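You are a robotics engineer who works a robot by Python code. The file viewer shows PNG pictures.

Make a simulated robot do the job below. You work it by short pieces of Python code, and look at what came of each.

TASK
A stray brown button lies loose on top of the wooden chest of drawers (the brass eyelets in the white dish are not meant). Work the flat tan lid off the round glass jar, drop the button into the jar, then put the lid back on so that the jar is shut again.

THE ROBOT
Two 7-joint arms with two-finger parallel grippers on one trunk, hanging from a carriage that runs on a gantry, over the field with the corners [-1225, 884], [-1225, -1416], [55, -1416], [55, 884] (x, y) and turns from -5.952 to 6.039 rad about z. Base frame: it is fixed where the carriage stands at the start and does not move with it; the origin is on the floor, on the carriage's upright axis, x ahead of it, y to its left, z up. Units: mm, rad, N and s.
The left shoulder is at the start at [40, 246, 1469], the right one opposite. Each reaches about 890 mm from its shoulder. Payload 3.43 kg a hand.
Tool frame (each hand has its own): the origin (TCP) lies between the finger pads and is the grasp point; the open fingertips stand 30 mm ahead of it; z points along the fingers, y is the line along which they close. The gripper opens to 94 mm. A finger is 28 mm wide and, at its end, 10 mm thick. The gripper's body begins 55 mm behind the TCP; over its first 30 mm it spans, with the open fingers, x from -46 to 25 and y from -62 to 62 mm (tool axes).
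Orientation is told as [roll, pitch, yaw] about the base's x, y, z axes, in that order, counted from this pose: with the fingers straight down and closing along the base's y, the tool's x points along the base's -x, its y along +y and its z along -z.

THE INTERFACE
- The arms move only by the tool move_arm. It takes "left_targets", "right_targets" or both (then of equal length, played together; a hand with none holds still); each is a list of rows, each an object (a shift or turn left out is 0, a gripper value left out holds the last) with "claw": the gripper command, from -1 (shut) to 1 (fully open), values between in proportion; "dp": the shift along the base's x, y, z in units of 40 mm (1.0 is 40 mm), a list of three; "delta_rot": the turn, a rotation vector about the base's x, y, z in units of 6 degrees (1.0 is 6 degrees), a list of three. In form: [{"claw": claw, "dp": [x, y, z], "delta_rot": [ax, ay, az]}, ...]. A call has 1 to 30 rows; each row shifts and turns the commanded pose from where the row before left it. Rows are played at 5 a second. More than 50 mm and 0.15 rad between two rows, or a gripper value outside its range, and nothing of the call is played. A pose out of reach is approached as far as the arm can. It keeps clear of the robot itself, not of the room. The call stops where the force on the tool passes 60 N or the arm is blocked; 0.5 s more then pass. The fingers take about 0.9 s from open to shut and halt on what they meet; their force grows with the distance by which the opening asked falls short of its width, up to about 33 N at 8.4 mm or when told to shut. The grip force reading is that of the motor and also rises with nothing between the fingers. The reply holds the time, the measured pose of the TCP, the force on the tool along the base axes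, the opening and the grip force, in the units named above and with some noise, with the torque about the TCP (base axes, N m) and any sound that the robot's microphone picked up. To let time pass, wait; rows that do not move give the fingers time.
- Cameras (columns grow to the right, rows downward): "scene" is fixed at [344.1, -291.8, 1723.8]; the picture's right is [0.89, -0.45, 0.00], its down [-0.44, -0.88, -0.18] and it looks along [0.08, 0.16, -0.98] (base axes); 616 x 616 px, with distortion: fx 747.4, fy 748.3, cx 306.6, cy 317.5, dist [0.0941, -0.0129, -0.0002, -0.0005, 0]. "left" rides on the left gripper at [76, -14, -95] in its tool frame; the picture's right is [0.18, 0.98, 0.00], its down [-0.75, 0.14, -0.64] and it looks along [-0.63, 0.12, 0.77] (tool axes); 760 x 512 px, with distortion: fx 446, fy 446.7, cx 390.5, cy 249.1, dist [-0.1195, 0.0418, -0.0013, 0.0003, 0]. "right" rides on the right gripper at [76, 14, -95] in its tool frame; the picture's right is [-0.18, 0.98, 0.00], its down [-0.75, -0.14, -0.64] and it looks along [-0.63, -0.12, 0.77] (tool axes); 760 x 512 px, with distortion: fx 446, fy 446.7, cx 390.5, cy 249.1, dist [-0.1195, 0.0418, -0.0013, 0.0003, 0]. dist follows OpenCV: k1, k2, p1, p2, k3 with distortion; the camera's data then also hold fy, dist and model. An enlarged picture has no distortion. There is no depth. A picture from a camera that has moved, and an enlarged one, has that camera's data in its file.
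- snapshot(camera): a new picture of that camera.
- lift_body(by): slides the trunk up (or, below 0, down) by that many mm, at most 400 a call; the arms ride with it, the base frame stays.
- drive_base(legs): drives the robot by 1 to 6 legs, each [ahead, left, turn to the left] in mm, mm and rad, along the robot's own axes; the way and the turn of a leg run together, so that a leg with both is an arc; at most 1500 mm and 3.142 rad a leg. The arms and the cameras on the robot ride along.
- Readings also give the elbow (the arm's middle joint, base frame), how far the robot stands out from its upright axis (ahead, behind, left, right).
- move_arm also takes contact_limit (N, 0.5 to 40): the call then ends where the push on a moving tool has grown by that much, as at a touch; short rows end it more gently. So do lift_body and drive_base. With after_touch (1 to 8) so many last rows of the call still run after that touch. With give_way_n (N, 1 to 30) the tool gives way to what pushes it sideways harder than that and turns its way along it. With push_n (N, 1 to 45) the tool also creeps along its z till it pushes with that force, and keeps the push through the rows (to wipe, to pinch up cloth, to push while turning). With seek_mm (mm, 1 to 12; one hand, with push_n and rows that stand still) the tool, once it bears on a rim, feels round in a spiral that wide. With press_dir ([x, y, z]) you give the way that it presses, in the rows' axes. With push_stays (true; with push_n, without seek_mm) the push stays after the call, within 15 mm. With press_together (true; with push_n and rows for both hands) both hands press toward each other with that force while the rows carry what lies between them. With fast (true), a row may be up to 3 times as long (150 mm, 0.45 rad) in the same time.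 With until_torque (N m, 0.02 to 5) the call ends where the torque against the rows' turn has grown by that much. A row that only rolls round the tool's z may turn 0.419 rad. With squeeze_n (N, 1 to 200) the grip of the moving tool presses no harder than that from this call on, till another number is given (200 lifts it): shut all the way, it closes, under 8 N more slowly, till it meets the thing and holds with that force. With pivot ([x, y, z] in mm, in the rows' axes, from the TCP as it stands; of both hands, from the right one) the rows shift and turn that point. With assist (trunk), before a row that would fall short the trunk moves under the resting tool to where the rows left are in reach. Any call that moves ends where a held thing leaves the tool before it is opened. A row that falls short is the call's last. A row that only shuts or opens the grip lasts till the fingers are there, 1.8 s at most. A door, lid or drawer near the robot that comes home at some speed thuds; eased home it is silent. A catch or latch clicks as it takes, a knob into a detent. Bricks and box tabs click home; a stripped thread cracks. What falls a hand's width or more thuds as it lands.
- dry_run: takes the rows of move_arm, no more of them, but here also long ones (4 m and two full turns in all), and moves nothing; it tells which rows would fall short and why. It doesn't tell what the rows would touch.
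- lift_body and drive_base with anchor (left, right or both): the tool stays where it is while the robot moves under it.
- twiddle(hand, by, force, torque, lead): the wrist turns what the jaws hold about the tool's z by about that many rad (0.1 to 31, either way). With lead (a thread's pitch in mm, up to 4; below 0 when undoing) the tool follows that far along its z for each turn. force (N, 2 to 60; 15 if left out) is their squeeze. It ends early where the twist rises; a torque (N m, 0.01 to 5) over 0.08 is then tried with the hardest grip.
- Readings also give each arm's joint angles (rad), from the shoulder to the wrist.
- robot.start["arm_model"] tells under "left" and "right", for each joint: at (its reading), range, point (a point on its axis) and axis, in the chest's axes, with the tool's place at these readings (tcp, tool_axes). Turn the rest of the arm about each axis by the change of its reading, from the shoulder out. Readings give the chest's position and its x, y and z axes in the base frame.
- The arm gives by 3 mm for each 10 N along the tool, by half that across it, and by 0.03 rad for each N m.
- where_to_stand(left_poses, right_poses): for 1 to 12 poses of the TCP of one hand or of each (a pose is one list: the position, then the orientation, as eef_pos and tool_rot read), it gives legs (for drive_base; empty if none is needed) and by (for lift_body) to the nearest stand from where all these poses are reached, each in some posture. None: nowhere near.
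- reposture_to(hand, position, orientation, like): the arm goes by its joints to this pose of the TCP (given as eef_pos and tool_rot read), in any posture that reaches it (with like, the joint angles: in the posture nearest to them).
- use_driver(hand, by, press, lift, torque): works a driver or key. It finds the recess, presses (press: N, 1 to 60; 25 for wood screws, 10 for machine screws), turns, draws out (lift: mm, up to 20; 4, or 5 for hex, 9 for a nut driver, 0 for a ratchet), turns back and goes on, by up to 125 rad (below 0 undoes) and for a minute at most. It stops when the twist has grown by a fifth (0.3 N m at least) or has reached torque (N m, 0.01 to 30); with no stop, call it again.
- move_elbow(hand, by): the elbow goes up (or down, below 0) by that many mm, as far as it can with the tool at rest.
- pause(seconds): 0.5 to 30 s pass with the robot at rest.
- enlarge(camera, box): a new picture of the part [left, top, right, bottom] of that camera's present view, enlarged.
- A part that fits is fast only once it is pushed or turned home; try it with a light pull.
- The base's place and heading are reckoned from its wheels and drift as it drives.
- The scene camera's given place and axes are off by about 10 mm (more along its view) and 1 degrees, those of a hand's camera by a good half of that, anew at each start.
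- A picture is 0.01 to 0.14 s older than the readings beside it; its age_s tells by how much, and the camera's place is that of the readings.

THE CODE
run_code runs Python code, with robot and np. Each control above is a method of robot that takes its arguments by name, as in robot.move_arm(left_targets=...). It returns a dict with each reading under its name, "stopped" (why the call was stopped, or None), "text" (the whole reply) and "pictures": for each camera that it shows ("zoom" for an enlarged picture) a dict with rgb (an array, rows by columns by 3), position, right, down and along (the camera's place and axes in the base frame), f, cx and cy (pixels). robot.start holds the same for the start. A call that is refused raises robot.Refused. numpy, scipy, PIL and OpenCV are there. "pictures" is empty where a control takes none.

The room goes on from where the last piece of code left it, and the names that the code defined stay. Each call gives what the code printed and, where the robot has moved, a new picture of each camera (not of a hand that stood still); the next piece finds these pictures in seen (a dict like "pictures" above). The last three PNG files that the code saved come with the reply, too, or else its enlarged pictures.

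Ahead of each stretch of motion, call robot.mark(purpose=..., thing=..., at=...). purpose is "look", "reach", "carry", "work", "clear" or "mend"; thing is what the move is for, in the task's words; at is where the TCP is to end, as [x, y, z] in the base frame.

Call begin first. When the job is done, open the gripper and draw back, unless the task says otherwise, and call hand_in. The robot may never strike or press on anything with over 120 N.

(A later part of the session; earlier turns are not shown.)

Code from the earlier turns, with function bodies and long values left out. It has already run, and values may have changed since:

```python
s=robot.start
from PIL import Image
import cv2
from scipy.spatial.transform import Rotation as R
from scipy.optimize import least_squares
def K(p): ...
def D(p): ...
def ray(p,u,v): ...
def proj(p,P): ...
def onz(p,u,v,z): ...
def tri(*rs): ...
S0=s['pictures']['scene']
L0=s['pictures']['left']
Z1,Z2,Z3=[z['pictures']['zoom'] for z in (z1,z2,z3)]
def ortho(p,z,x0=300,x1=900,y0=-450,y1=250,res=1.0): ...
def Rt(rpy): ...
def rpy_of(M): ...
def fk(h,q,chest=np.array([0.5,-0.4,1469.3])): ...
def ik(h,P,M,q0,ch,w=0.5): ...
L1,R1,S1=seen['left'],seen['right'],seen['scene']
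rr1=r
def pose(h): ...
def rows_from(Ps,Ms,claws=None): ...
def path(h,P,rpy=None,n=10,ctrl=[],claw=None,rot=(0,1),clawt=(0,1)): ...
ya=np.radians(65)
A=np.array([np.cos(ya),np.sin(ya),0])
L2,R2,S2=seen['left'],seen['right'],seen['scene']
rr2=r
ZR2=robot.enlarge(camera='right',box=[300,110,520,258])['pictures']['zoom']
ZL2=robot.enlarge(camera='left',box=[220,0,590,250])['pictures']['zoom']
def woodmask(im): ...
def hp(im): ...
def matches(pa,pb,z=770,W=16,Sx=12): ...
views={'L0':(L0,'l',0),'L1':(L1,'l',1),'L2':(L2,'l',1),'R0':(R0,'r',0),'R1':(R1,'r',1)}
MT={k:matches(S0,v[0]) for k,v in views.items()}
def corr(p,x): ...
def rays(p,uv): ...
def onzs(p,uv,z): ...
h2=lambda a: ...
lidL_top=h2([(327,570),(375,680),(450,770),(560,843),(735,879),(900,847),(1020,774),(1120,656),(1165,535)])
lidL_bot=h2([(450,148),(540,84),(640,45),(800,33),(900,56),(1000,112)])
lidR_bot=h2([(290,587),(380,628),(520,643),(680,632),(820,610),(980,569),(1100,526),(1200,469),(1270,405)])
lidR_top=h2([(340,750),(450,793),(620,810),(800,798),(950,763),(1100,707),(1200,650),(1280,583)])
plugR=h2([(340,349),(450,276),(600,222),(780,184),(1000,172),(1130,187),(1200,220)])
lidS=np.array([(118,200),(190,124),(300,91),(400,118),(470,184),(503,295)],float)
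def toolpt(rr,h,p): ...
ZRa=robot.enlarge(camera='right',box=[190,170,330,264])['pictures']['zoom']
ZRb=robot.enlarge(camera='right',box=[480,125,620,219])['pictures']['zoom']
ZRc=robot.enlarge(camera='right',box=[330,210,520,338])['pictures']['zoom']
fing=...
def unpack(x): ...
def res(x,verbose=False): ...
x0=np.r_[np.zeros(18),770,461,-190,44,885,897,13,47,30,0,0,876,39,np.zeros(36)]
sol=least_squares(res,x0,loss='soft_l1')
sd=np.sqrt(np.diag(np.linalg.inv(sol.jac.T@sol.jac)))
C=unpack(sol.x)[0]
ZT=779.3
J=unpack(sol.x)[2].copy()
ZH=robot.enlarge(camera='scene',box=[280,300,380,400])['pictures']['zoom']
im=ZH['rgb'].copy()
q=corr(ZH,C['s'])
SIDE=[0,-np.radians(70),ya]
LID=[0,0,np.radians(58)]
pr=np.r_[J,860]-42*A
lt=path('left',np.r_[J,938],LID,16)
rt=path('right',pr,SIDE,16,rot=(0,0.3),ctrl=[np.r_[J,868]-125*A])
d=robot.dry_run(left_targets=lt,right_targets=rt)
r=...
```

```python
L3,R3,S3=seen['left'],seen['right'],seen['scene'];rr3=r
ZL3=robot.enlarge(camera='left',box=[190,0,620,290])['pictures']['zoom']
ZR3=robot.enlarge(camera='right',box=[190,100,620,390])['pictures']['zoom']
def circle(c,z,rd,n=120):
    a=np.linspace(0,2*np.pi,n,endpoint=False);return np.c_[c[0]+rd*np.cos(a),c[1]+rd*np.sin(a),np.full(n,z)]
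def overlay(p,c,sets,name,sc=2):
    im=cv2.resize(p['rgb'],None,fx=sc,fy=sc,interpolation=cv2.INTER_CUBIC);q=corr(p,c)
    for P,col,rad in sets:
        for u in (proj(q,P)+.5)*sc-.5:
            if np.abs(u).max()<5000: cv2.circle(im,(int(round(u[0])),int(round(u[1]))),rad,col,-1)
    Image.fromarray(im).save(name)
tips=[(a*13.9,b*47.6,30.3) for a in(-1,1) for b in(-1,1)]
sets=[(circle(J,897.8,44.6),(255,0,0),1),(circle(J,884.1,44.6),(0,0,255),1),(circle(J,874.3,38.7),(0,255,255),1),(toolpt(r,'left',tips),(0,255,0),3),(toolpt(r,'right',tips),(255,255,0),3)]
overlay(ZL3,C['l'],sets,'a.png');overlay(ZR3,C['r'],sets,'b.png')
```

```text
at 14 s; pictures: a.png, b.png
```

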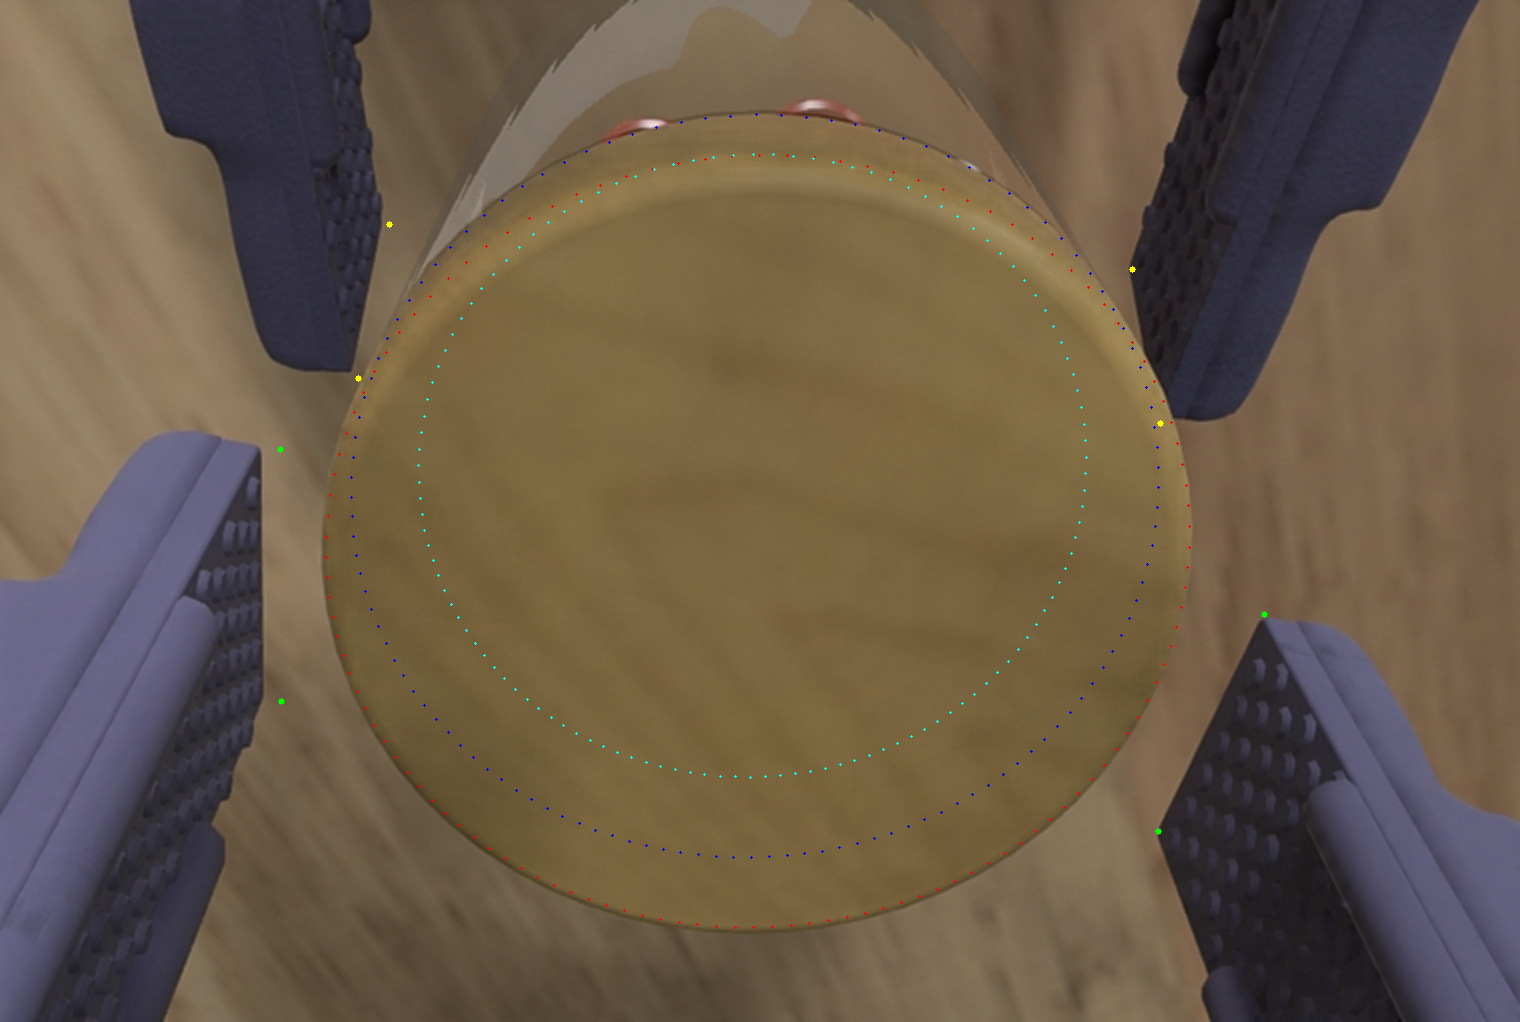

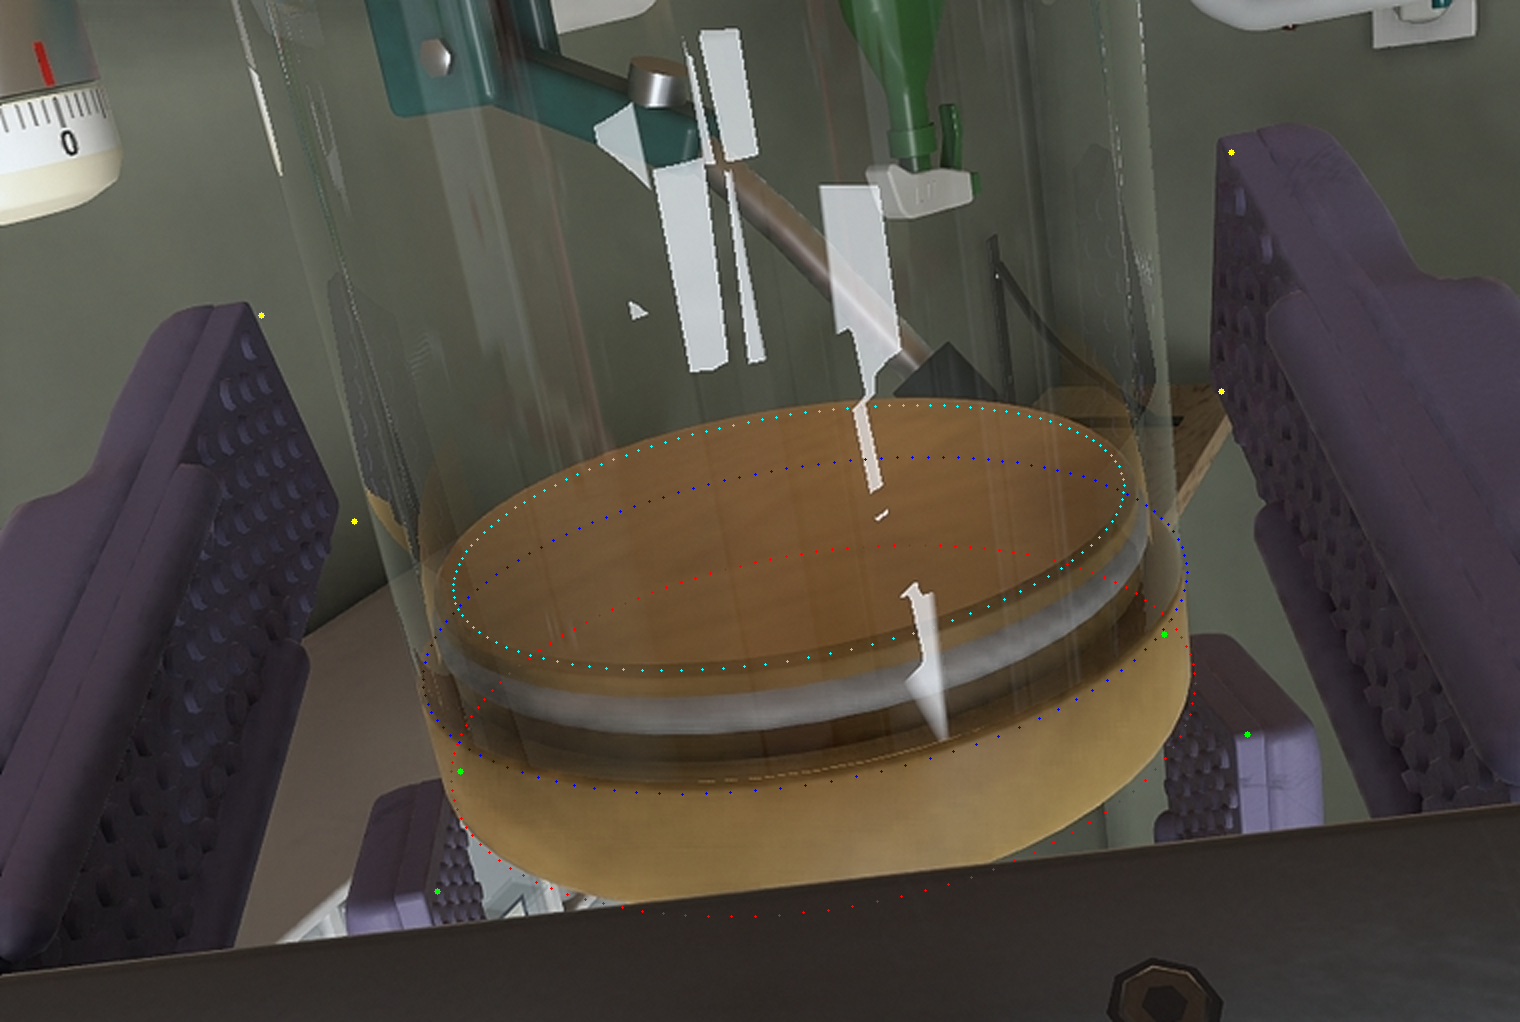

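```python
def rel(dp,n,rv=(0,0,0),claw=None):
    t=np.linspace(0,1,n+1);e=np.diff(t*t*(3-2*t));out=[]
    for w in e:
        d={'dp':(np.array(dp,float)*w/40).tolist(),'delta_rot':(np.array(rv,float)*w/6).tolist()}
        if claw is not None:d['claw']=claw
        out.append(d)
    return out
robot.mark(purpose='reach',thing='round glass jar and its tan lid',at=[J[0],J[1],916])
r=robot.move_arm(left_targets=rel([0,0,-21.3],6),right_targets=rel(25*A+[0,0,-3],6),contact_limit=6);print(r['text'])
if not r['stopped']:
    Image.fromarray(r['pictures']['right']['rgb']).save('a.png')
    r=robot.move_arm(left_targets=[{'claw':-1}],right_targets=[{'claw':-1}]);print(r['text'])
```

```text
time: 16.0
left_eef_pos: [460.8, -189.4, 915.3]
left_tool_rot: [-0.003, 0.004, 1.008]
left_contact_force: [-0.4, 0.2, 0.5]
left_wrist_torque: [0.0, 0.0, -0.02]
left_grip_width: 93.8
left_finger_force: 0.0
left_joint angles: [0.332, -0.084, -0.764, 1.506, 0.654, -1.859, 1.124]
left_elbow: [184.6, 17.6, 1046.9]
right_eef_pos: [453.8, -204.3, 856.3]
right_tool_rot: [0.004, -1.224, 1.129]
right_contact_force: [0.1, -1.0, 0.5]
right_wrist_torque: [0.03, 0.01, 0.04]
right_grip_width: 94.1
right_finger_force: 0.1
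right_joint angles: [0.695, 0.681, -1.691, 1.531, 0.211, 0.176, 0.819]
right_elbow: [235.2, -615.6, 1140.2]
left joints allow a turn about the tool's z of: [1.396, -2.269]
right joints allow a turn about the tool's z of: [3.316, -4.189]
trunk travel left (down, up): [-512.0, 269.0]
robot x, y, heading: [15.8, -177.5, 0.002]
stands out: [508.0, 94.0, 311.0, 510.0]
chest position: [16.5, -179.9, 1358.4]
chest axes: [[1.0, 0.0016, 0.0], [-0.0016, 1.0, 0.0001], [0.0, -0.0001, 1.0]]
Traceback (most recent call last):
  File "code16", line 11, in <module>
    Image.fromarray(r['pictures']['right']['rgb']).save('a.png')
                    ~~~~~~~~~~~~~^^^^^^^^^
KeyError: 'right'
at 16 s; pictures: scene, right, left
```

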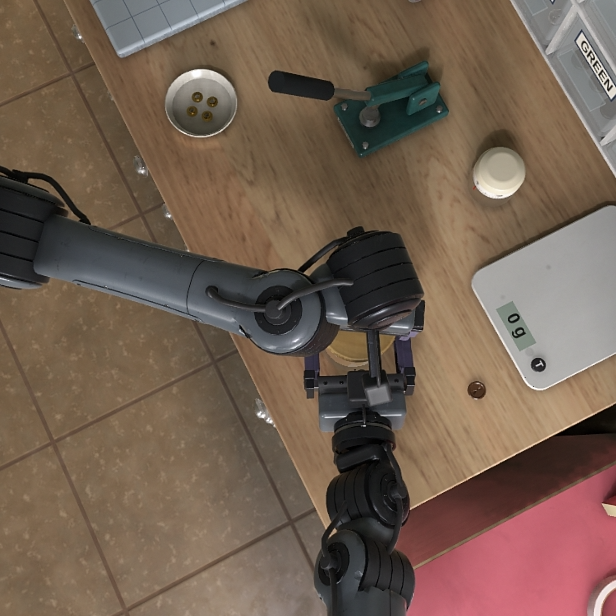

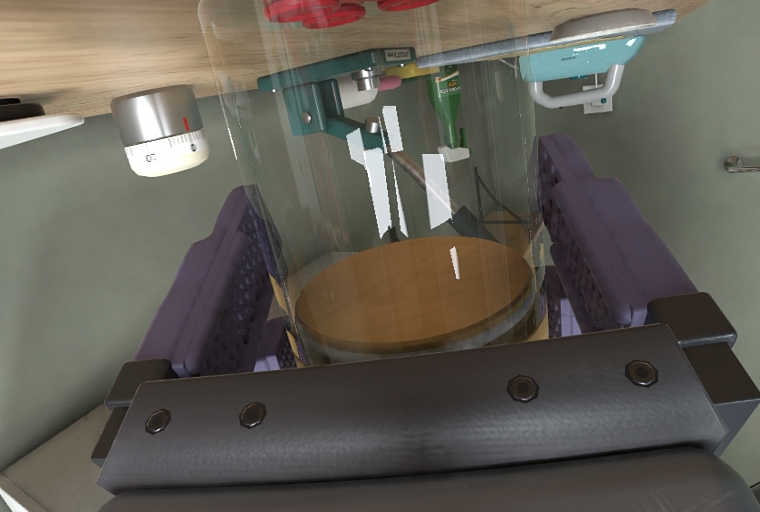

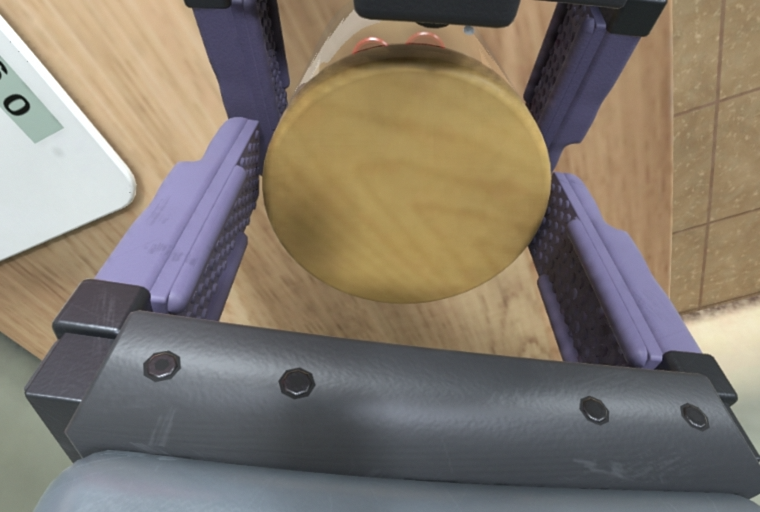

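```python
L4,R4,S4=seen['left'],seen['right'],seen['scene'];rr4=r
robot.mark(purpose='work',thing='round glass jar and its tan lid',at=[J[0],J[1],916])
r=robot.move_arm(left_targets=[{'claw':-1}],right_targets=[{'claw':-1}]);print(r['text'])
def brief():
    print('t',r['time'],'stopped',r['stopped'],[ (k,r[k]) for k in r if 'sound' in k or 'hear' in k])
    for h in('left','right'): print(h,r[h+'_eef_pos'],r[h+'_tool_rot'],'F',r[h+'_contact_force'],'T',r[h+'_wrist_torque'],'w',r[h+'_grip_width'],r[h+'_finger_force'])
    print({k:v for k,v in r.items() if k not in s and 'joints allow' not in k})
```

```text
time: 17.2
left_eef_pos: [460.6, -189.4, 915.4]
left_tool_rot: [-0.001, 0.006, 1.008]
left_contact_force: [-0.6, 0.6, 0.5]
left_mean force: [-0.63, 0.37, 0.06]
left_wrist_torque: [0.0, -0.03, 0.02]
left_grip_width: 87.9
left_finger_force: 33.4
left_joint angles: [0.333, -0.084, -0.764, 1.506, 0.654, -1.861, 1.124]
left_elbow: [186.1, 19.4, 1049.4]
right_eef_pos: [454.3, -204.8, 856.4]
right_tool_rot: [0.004, -1.224, 1.129]
right_contact_force: [0.5, -0.2, 0.5]
right_mean force: [0.57, -0.25, 0.15]
right_wrist_torque: [0.0, -0.01, 0.0]
right_grip_width: 90.2
right_finger_force: 32.9
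right_joint angles: [0.695, 0.681, -1.689, 1.529, 0.209, 0.176, 0.82]
right_elbow: [236.6, -615.3, 1142.8]
left joints allow a turn about the tool's z of: [1.396, -2.269]
right joints allow a turn about the tool's z of: [3.316, -4.189]
trunk travel left (down, up): [-512.0, 269.0]
robot x, y, heading: [15.8, -177.6, 0.002]
stands out: [505.0, 94.0, 311.0, 510.0]
chest position: [16.5, -179.9, 1358.4]
chest axes: [[1.0, 0.0016, 0.0], [-0.0016, 1.0, 0.0], [0.0, 0.0, 1.0]]
at 17 s; pictures: scene, right, left
```

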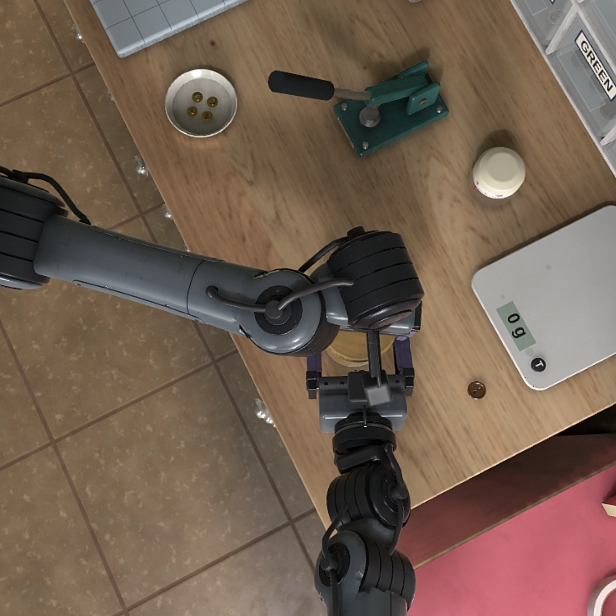

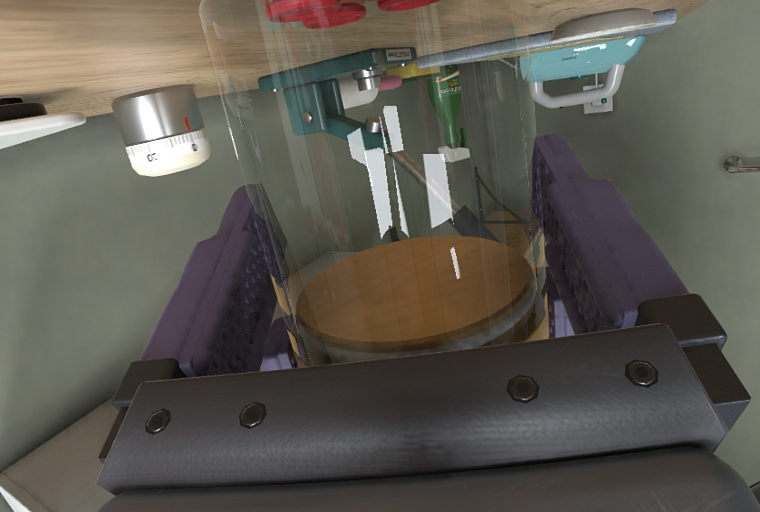

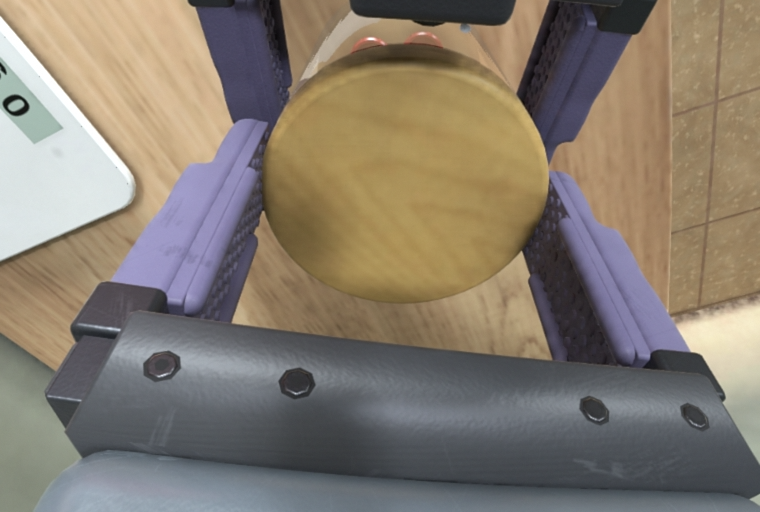

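```python
L5,R5,S5=seen['left'],seen['right'],seen['scene'];rr5=r
ZL5=robot.enlarge(camera='left',box=[190,20,620,310])['pictures']['zoom']
robot.mark(purpose='work',thing='flat tan lid',at=[J[0],J[1],936])
r=robot.move_arm(left_targets=rel([0,0,9],8,rv=(0,0,10)));brief()
Image.fromarray(robot.enlarge(camera='right',box=[250,180,580,400])['pictures']['zoom']['rgb']).save('a.png')
```

```text
t 19.1 stopped None [('heard', 'pop')]
left [461.4, -191.3, 924.7] [0.0, 0.005, 1.182] F [0.0, -0.3, 0.4] T [-0.01, -0.02, 0.01] w 87.9 33.1
right [454.6, -204.9, 857.5] [0.004, -1.224, 1.131] F [0.4, 0.1, 1.0] T [-0.01, -0.01, 0.04] w 90.1 32.3
{'heard': 'pop'}
at 19 s; pictures: scene, left, a.png
```

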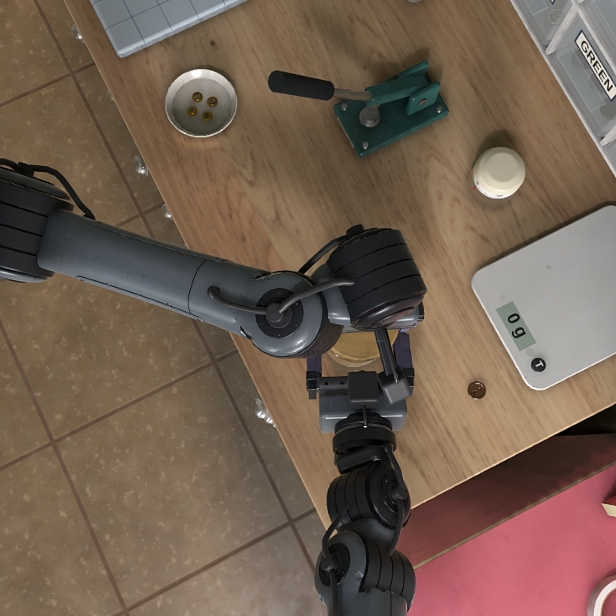

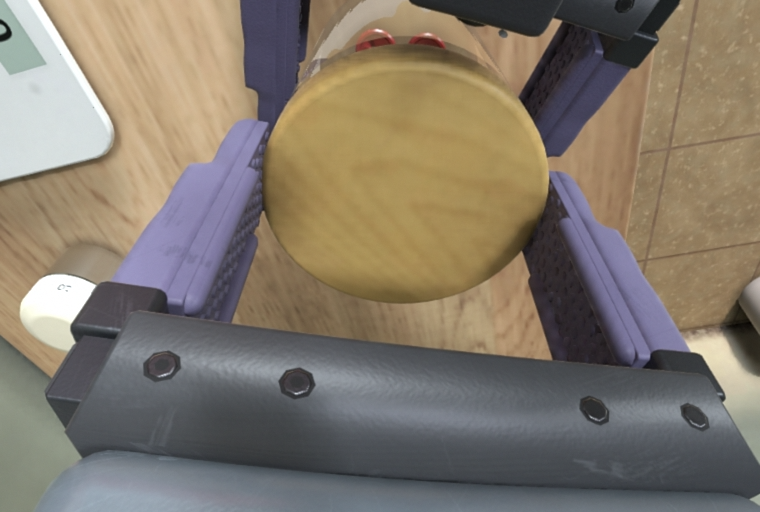

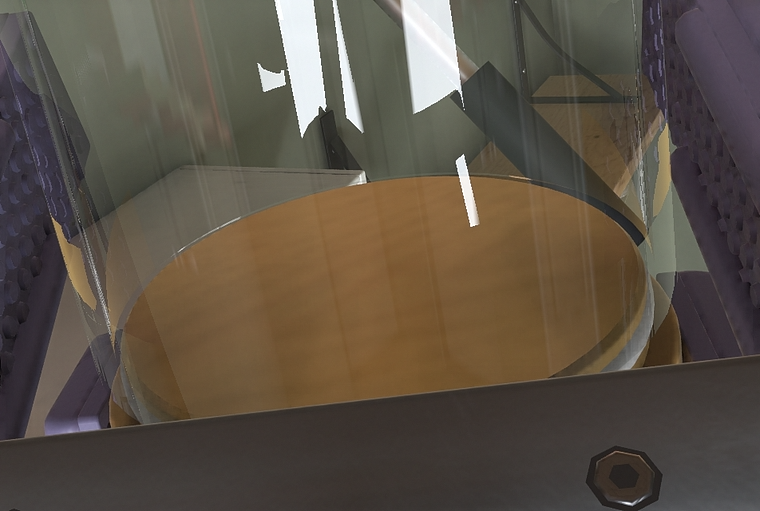

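```python
rr6=r
B,e=tri(ray(corr(L1,C['l']),217,20),ray(corr(L2,C['l']),150,91),ray(corr(Z3,C['r']),127,345),ray(corr(R1,C['r']),604,158),ray(corr(Z2,C['s']),314,308));print('button',B,e)
print('dia',np.linalg.norm(onz(corr(Z2,C['s']),257,310,782)-onz(corr(Z2,C['s']),371,310,782)))
print('lever',tri(ray(corr(S0,C['s']),277,81),ray(corr(L0,C['l']),562,15)))
def play(h,rows):
    p,m=pose(h);out=[]
    for w in rows:
        p=p+40*np.array(w.get('dp',[0,0,0]));m=R.from_rotvec(np.radians(6)*np.array(w.get('delta_rot',[0,0,0]))).as_matrix()@m;out.append((p,m))
    return out
def box(x,y,z,n=6): return np.array(np.meshgrid(np.linspace(*x,n),np.linspace(*y,n+3),np.linspace(*z,n+3))).reshape(3,-1).T
HAND=np.vstack([box((-14,14),(47,60),(-55,30)),box((-14,14),(-60,-47),(-55,30)),box((-46,25),(-62,62),(-120,-55)),box((66,112),(0,30),(-120,-85))])
def clear(h,rows):
    o=[]
    for p,m in play(h,rows):
        Q=p+HAND@m.T;dr=np.linalg.norm(Q[:,:2]-J,axis=1)-44.6;dz=Q[:,2]-884
        o.append((round(float(np.hypot(np.maximum(dr,0),np.maximum(dz,0)).min()),1),round(float(Q[:,2].min()-ZT))))
    return o
pl,_=pose('left');p0,_=pose('right')
PARK=np.array([445,-15,952.])
lt=path('left',PARK,None,16,ctrl=[pl+[0,0,22],pl+[10,25,26]])
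BTN=[0,0,ya]
rt=[{'claw':1}]*3+path('right',[B[0],B[1],842],BTN,22,ctrl=[p0-50*A,p0-90*A+[0,0,5],p0-130*A+[0,0,15],[B[0]-20,B[1]-10,880]],rot=(0.22,0.95),claw=(1,-0.1),clawt=(0.5,0.9))
lt+= [{}]*(len(rt)-len(lt))
print(clear('right',rt));print([ (p-pl).round(1).tolist() for p,m in play('left',lt)[:7]])
print(robot.dry_run(left_targets=lt,right_targets=rt)['text'])
```

```text
button [ 570.6 -319.7  781.8] [np.float64(0.6), np.float64(0.6), np.float64(0.7), np.float64(1.0), np.float64(1.0)]
dia 23.336988626937696
lever (array([490.3,  64.4, 994.7]), [np.float64(0.5), np.float64(0.5)])
[(1.8, 2), (1.8, 2), (1.8, 2), (1.8, 2), (1.7, 2), (1.8, 2), (2.1, 2), (4.6, 3), (9.6, 6), (15.2, 12), (21.4, 21), (27.0, 33), (31.3, 47), (34.0, 57), (35.5, 57), (36.6, 57), (37.0, 56), (39.9, 54), (45.4, 52), (52.0, 49), (53.3, 45), (52.4, 41), (52.0, 37), (51.9, 34), (51.9, 33)]
[[0.0, 0.0, 0.7], [0.1, 0.1, 2.7], [0.2, 0.7, 5.6], [0.6, 2.2, 9.1], [1.0, 5.3, 12.6], [1.5, 10.7, 16.0], [1.8, 19.2, 18.9]]
every row is in reach
at 19 s; pictures: scene
```

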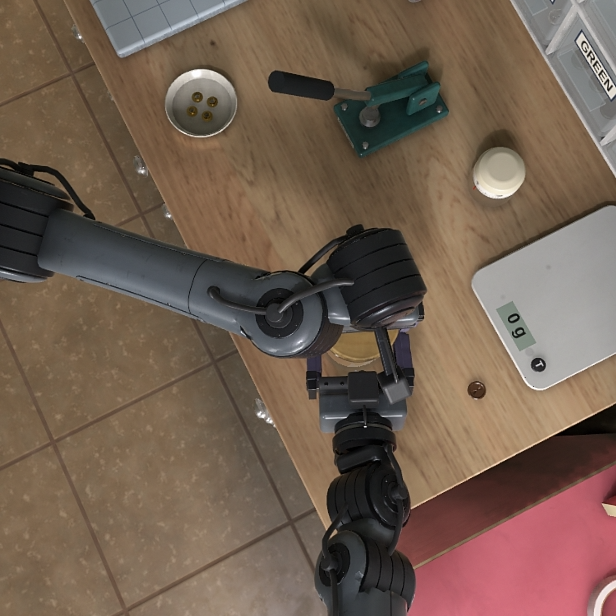

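```python
PARK=np.array([425,-12,950.]);BTN=[0,0,np.radians(85)]
lt=path('left',PARK,None,16,ctrl=[pl+[0,0,24],pl+[12,25,26]])
rt=[{'claw':1}]*4+path('right',[B[0],B[1],838],BTN,22,ctrl=[p0-50*A+[0,0,4],p0-90*A+[0,0,7],p0-130*A+[0,0,15],[B[0]-20,B[1]-10,875]],rot=(0.24,0.95),claw=(1,-0.1),clawt=(0.5,0.9))
lt+= [{'dp':[0,0,0]}]*(len(rt)-len(lt))
print(clear('right',rt))
d=robot.dry_run(left_targets=lt,right_targets=rt);print(d['text'])
if 'every row' in d['text']:
    robot.mark(purpose='reach',thing='stray brown button',at=[B[0],B[1],838])
    r=robot.move_arm(left_targets=lt,right_targets=rt);brief()
```

```text
[(1.8, 2), (1.8, 2), (1.8, 2), (1.8, 2), (1.8, 2), (1.7, 2), (1.8, 3), (2.1, 3), (4.6, 4), (9.5, 6), (15.8, 11), (22.8, 19), (29.5, 30), (35.1, 43), (39.1, 55), (41.9, 54), (44.6, 52), (48.3, 51), (52.2, 49), (57.8, 46), (58.5, 43), (54.8, 40), (52.3, 36), (50.8, 33), (50.2, 30), (50.0, 29)]
every row is in reach
t 24.6 stopped None []
left [425.1, -10.9, 950.3] [0.0, 0.005, 1.182] F [-0.4, -0.9, 0.1] T [-0.03, -0.02, -0.01] w 87.9 33.0
right [571.4, -319.6, 838.6] [0.001, 0.001, 1.479] F [-1.0, 0.7, 0.0] T [0.0, 0.0, -0.01] w 41.8 0.0
{}
at 25 s; pictures: scene, right, left
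```

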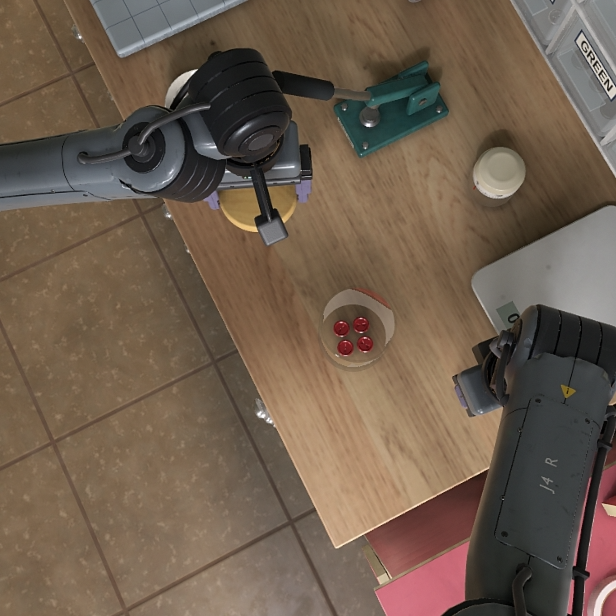

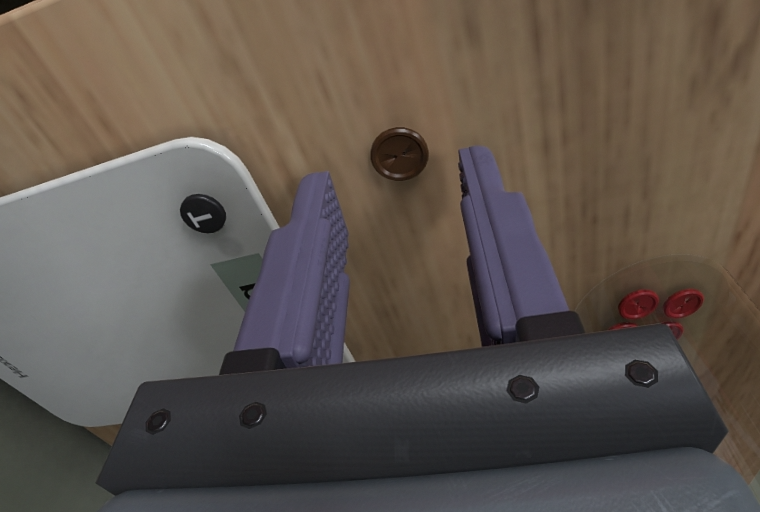

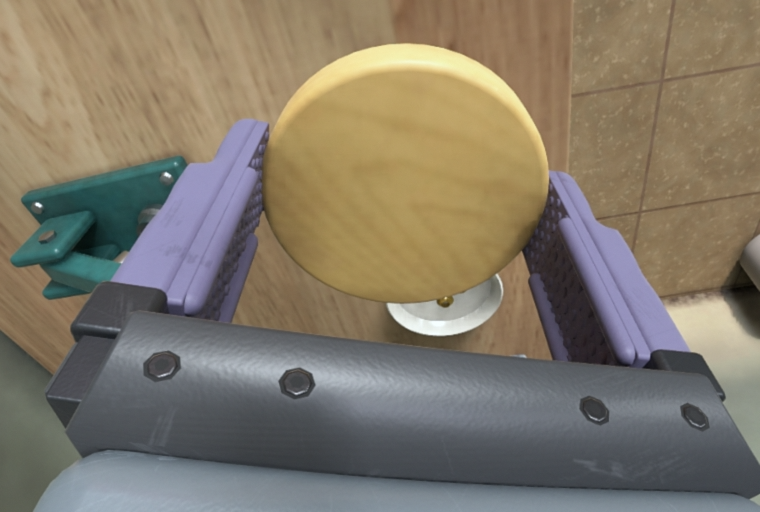

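```python
L7,R7,S7=seen['left'],seen['right'],seen['scene'];rr7=r
print(onz(corr(R7,C['r']),399.5,153.5,781.8))
print(tri(ray(corr(L1,C['l']),217,20),ray(corr(L2,C['l']),150,91),ray(corr(R7,C['r']),399.5,153.5),ray(corr(R1,C['r']),604,158)))
m=matches(corr(S0,C['s']),corr(R7,C['r']),z=ZT);print(len(m))
for z in (775,777,779,781,783):
    a=onzs(corr(S0,C['s']),m[:,:2],ZT);b=onzs(corr(R7,C['r']),m[:,2:],z);print(z,(a-b).mean(0),(a-b).std(0))
ZJ=robot.enlarge(camera='scene',box=[300,265,420,385])['pictures']['zoom']
overlay(ZJ,C['s'],[(circle(J,884.1,44.6,60),(0,0,255),1),(circle(J,782,44.6,60),(0,255,0),1)],'a.png')
overlay(Z1,C['s'],[(circle(J,884.1,44.6,60),(0,0,255),1),(circle(J,782,44.6,60),(0,255,0),1)],'b.png')
Image.fromarray(robot.enlarge(camera='right',box=[310,95,490,216])['pictures']['zoom']['rgb']).save('c.png')
```

```text
[ 570.14 -318.65  781.8 ]
(array([ 569.8, -319.1,  782.6]), [np.float64(0.3), np.float64(0.3), np.float64(0.2), np.float64(0.0)])
13
775 [ 2.08 -5.75  4.3 ] [1.43 1.13 0.  ]
777 [ 1.39 -4.22  2.3 ] [0.88 0.75 0.  ]
779 [ 0.7  -2.68  0.3 ] [0.34 0.37 0.  ]
781 [ 0.01 -1.15 -1.7 ] [0.22 0.1  0.  ]
783 [-0.68  0.38 -3.7 ] [0.77 0.43 0.  ]
at 25 s; pictures: a.png, b.png, c.png
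```

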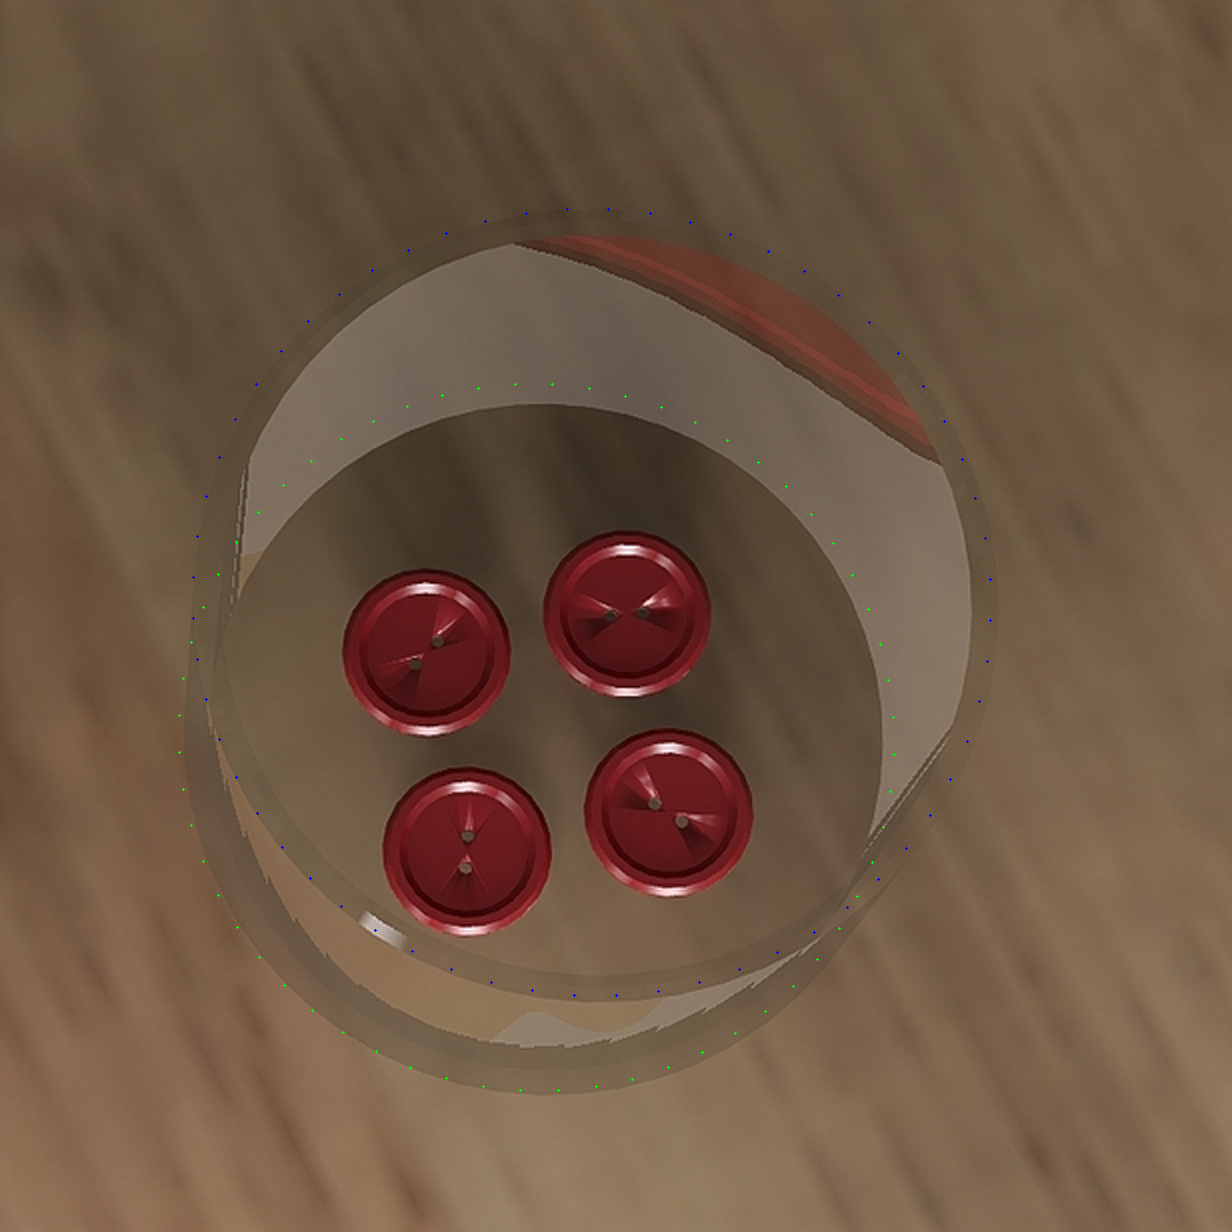

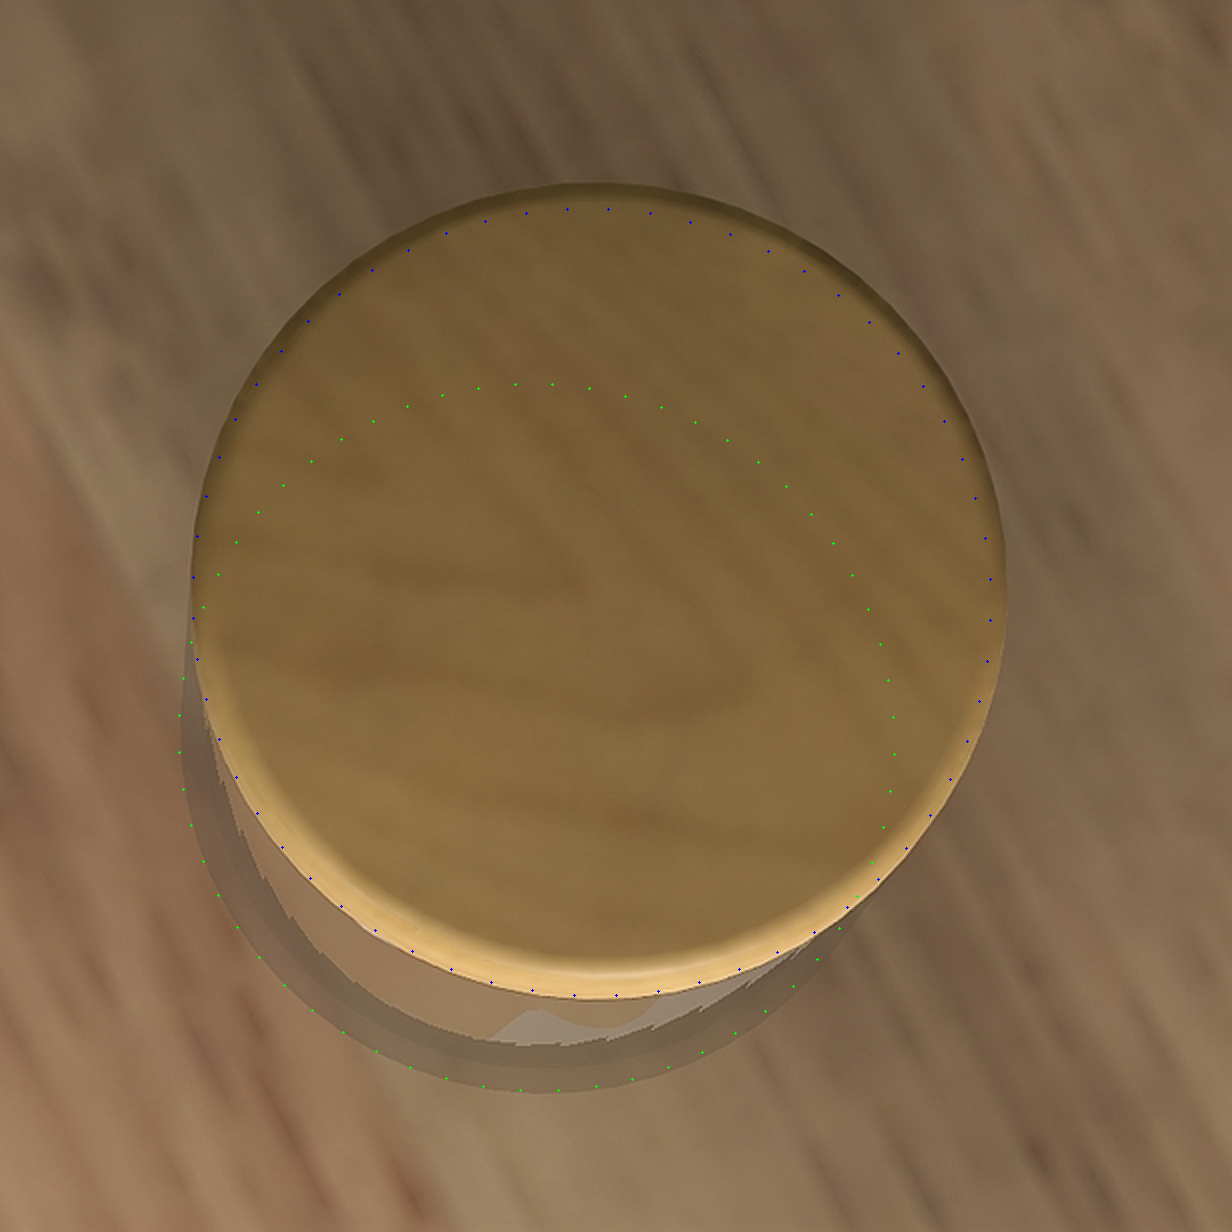

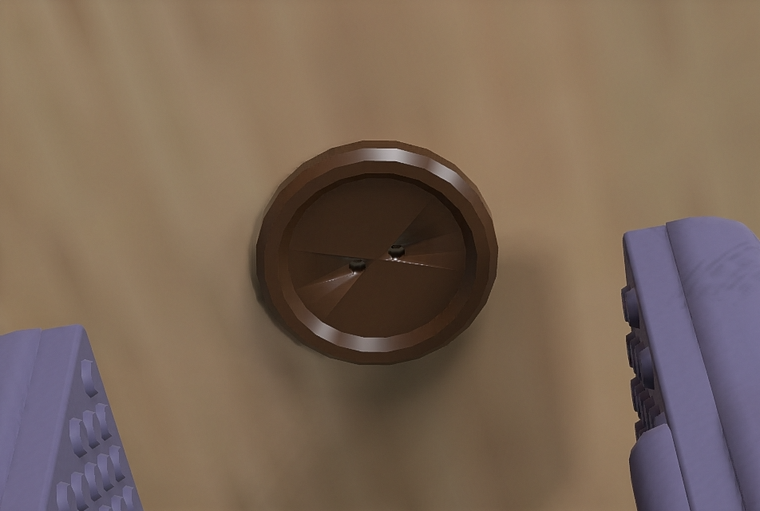

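```python
robot.mark(purpose='reach',thing='stray brown button',at=[570,-319.4,811])
rt=[{'dp':[-1.4*w/24/40,0,-w/40],'claw':-0.25} for w in (3,5,5,5,4,2)]+[{'dp':[0,0,-0.8/40]}]*10+[{'dp':[0,0,0.8/40]}]
r=robot.move_arm(right_targets=rt,contact_limit=3,after_touch=1);brief()
Image.fromarray(robot.enlarge(camera='right',box=[300,120,520,268])['pictures']['zoom']['rgb']).save('c.png')
```

```text
t 28.2 stopped None []
left [425.2, -10.9, 950.3] [0.0, 0.005, 1.182] F [-0.5, 0.6, -0.6] T [0.05, -0.02, -0.01] w 87.9 32.4
right [569.9, -318.8, 811.7] [-0.006, 0.006, 1.48] F [0.2, -0.4, 0.2] T [0.02, 0.02, 0.02] w 35.4 0.0
{'a touch in row 13; it went on from row 17': ''}
at 28 s; pictures: scene, right, c.png
```

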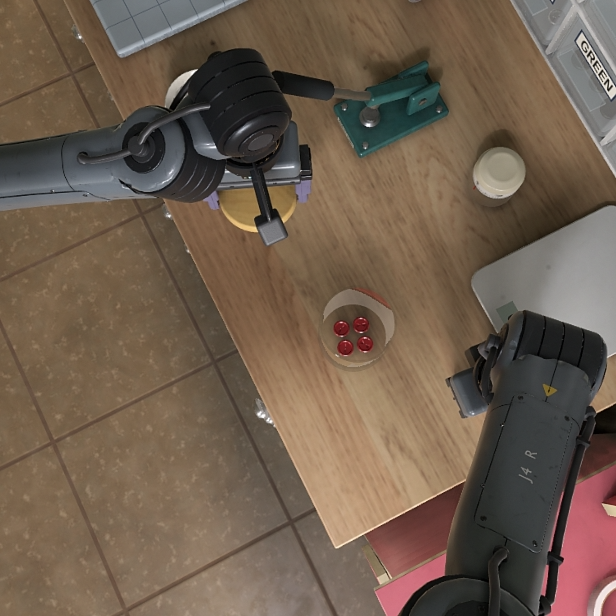

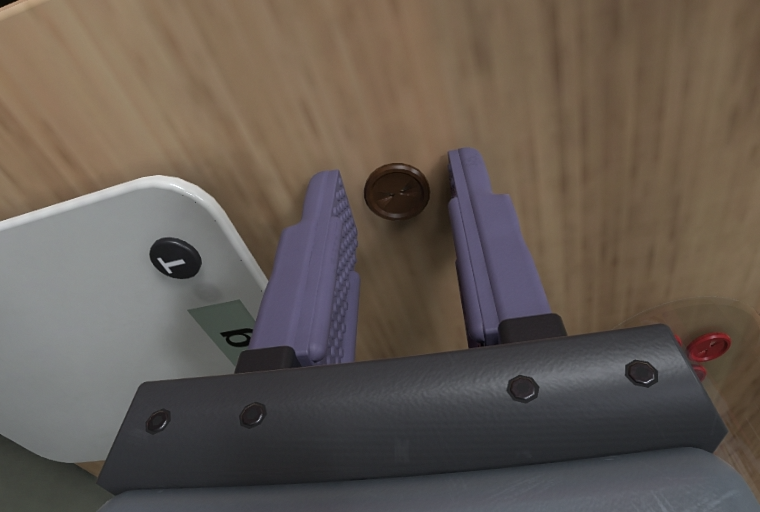

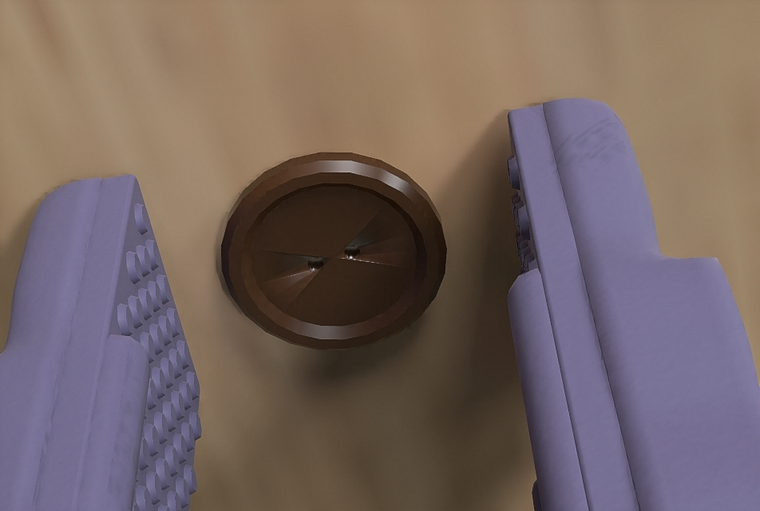

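```python
r=robot.move_arm(right_targets=[{'dp':[0,0,-0.5/40],'claw':-0.4},{'claw':-1}],squeeze_n=12);brief()
if 19<r['right_grip_width']<26:
    Image.fromarray(robot.enlarge(camera='right',box=[300,120,520,268])['pictures']['zoom']['rgb']).save('c.png')
    p0,_=pose('right');DROP=[J[0],J[1]-3,925]
    rt=path('right',DROP,None,18,ctrl=[p0+[0,0,95],p0+[-10,10,140],[J[0]+15,J[1]-20,945]])
    HAND=np.vstack([box((-14,14),(-26,26),(-55,30)),box((-46,25),(-62,62),(-120,-55))])
    cl=clear('right',rt);print(cl)
    d=robot.dry_run(right_targets=rt);print(d['text'])
    if 'every row' in d['text'] and min(c[0] for c in cl)>9:
        robot.mark(purpose='carry',thing='stray brown button',at=DROP)
        r=robot.move_arm(right_targets=rt);brief()
```

```text
t 29.9 stopped None []
left [425.1, -10.9, 950.3] [0.0, 0.005, 1.182] F [0.7, -1.1, -0.2] T [0.03, -0.02, 0.0] w 87.9 32.9
right [569.3, -318.8, 810.3] [-0.004, 0.006, 1.48] F [-0.1, 0.3, -0.5] T [-0.04, -0.02, -0.01] w 21.2 9.6
{}
[(47.2, 4), (47.2, 13), (47.3, 27), (51.2, 44), (59.3, 62), (69.5, 79), (74.8, 95), (61.6, 108), (46.3, 118), (31.4, 124), (23.1, 127), (23.3, 128), (21.9, 127), (19.2, 124), (16.2, 121), (13.4, 118), (11.5, 116), (10.8, 116)]
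every row is in reach
t 33.7 stopped None []
left [425.1, -10.8, 950.3] [0.0, 0.005, 1.182] F [0.7, -0.6, -0.7] T [-0.03, 0.04, 0.04] w 87.9 33.1
right [463.5, -193.7, 926.0] [-0.004, 0.006, 1.48] F [0.9, -0.2, 0.5] T [-0.02, -0.01, 0.03] w 21.2 10.0
{}
at 34 s; pictures: scene, right, c.png
```

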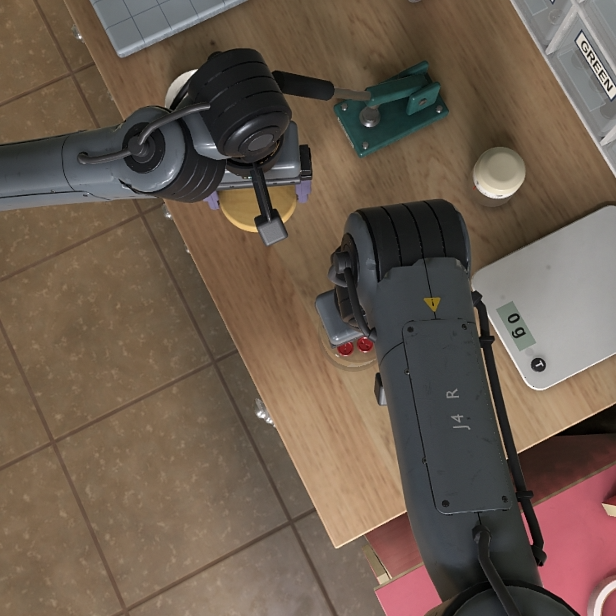

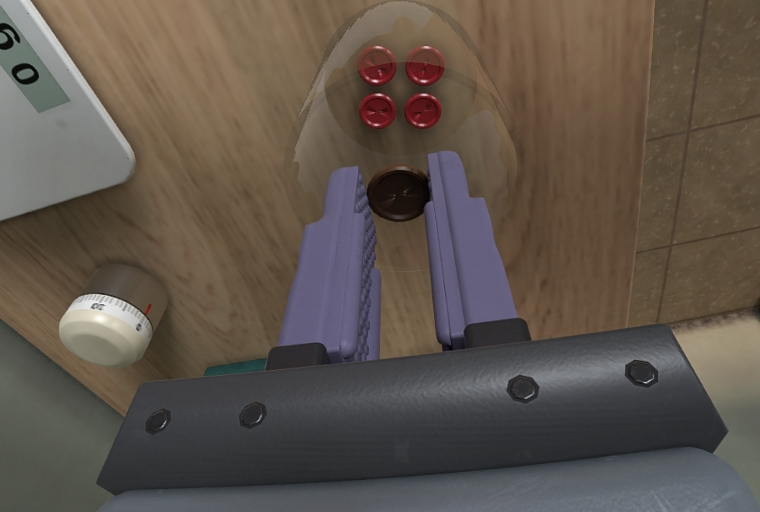

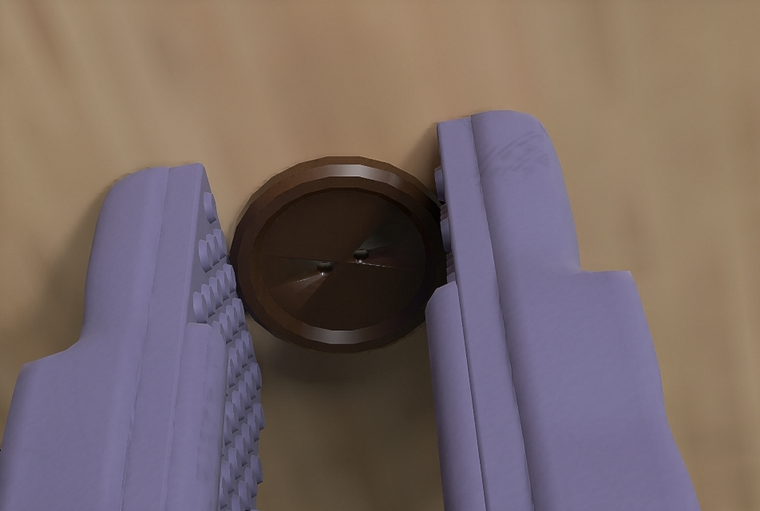

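```python
robot.mark(purpose='carry',thing='stray brown button',at=[J[0],J[1],884])
r=robot.move_arm(right_targets=rel([-0.5,3.5,-42],7)+[{'claw':-0.35}]*4);brief()
```

```text
t 36.4 stopped None []
left [425.1, -10.9, 950.3] [0.0, 0.005, 1.182] F [0.1, -0.5, -0.3] T [0.0, 0.0, 0.01] w 87.9 32.8
right [462.2, -190.6, 883.5] [-0.004, 0.006, 1.48] F [0.3, 0.7, 0.4] T [0.0, -0.02, 0.0] w 30.6 0.1
{'left_mean force': [0.25, -0.07, -0.62], 'right_mean force': [-0.18, -0.12, 0.03]}
at 36 s; pictures: scene, right
```

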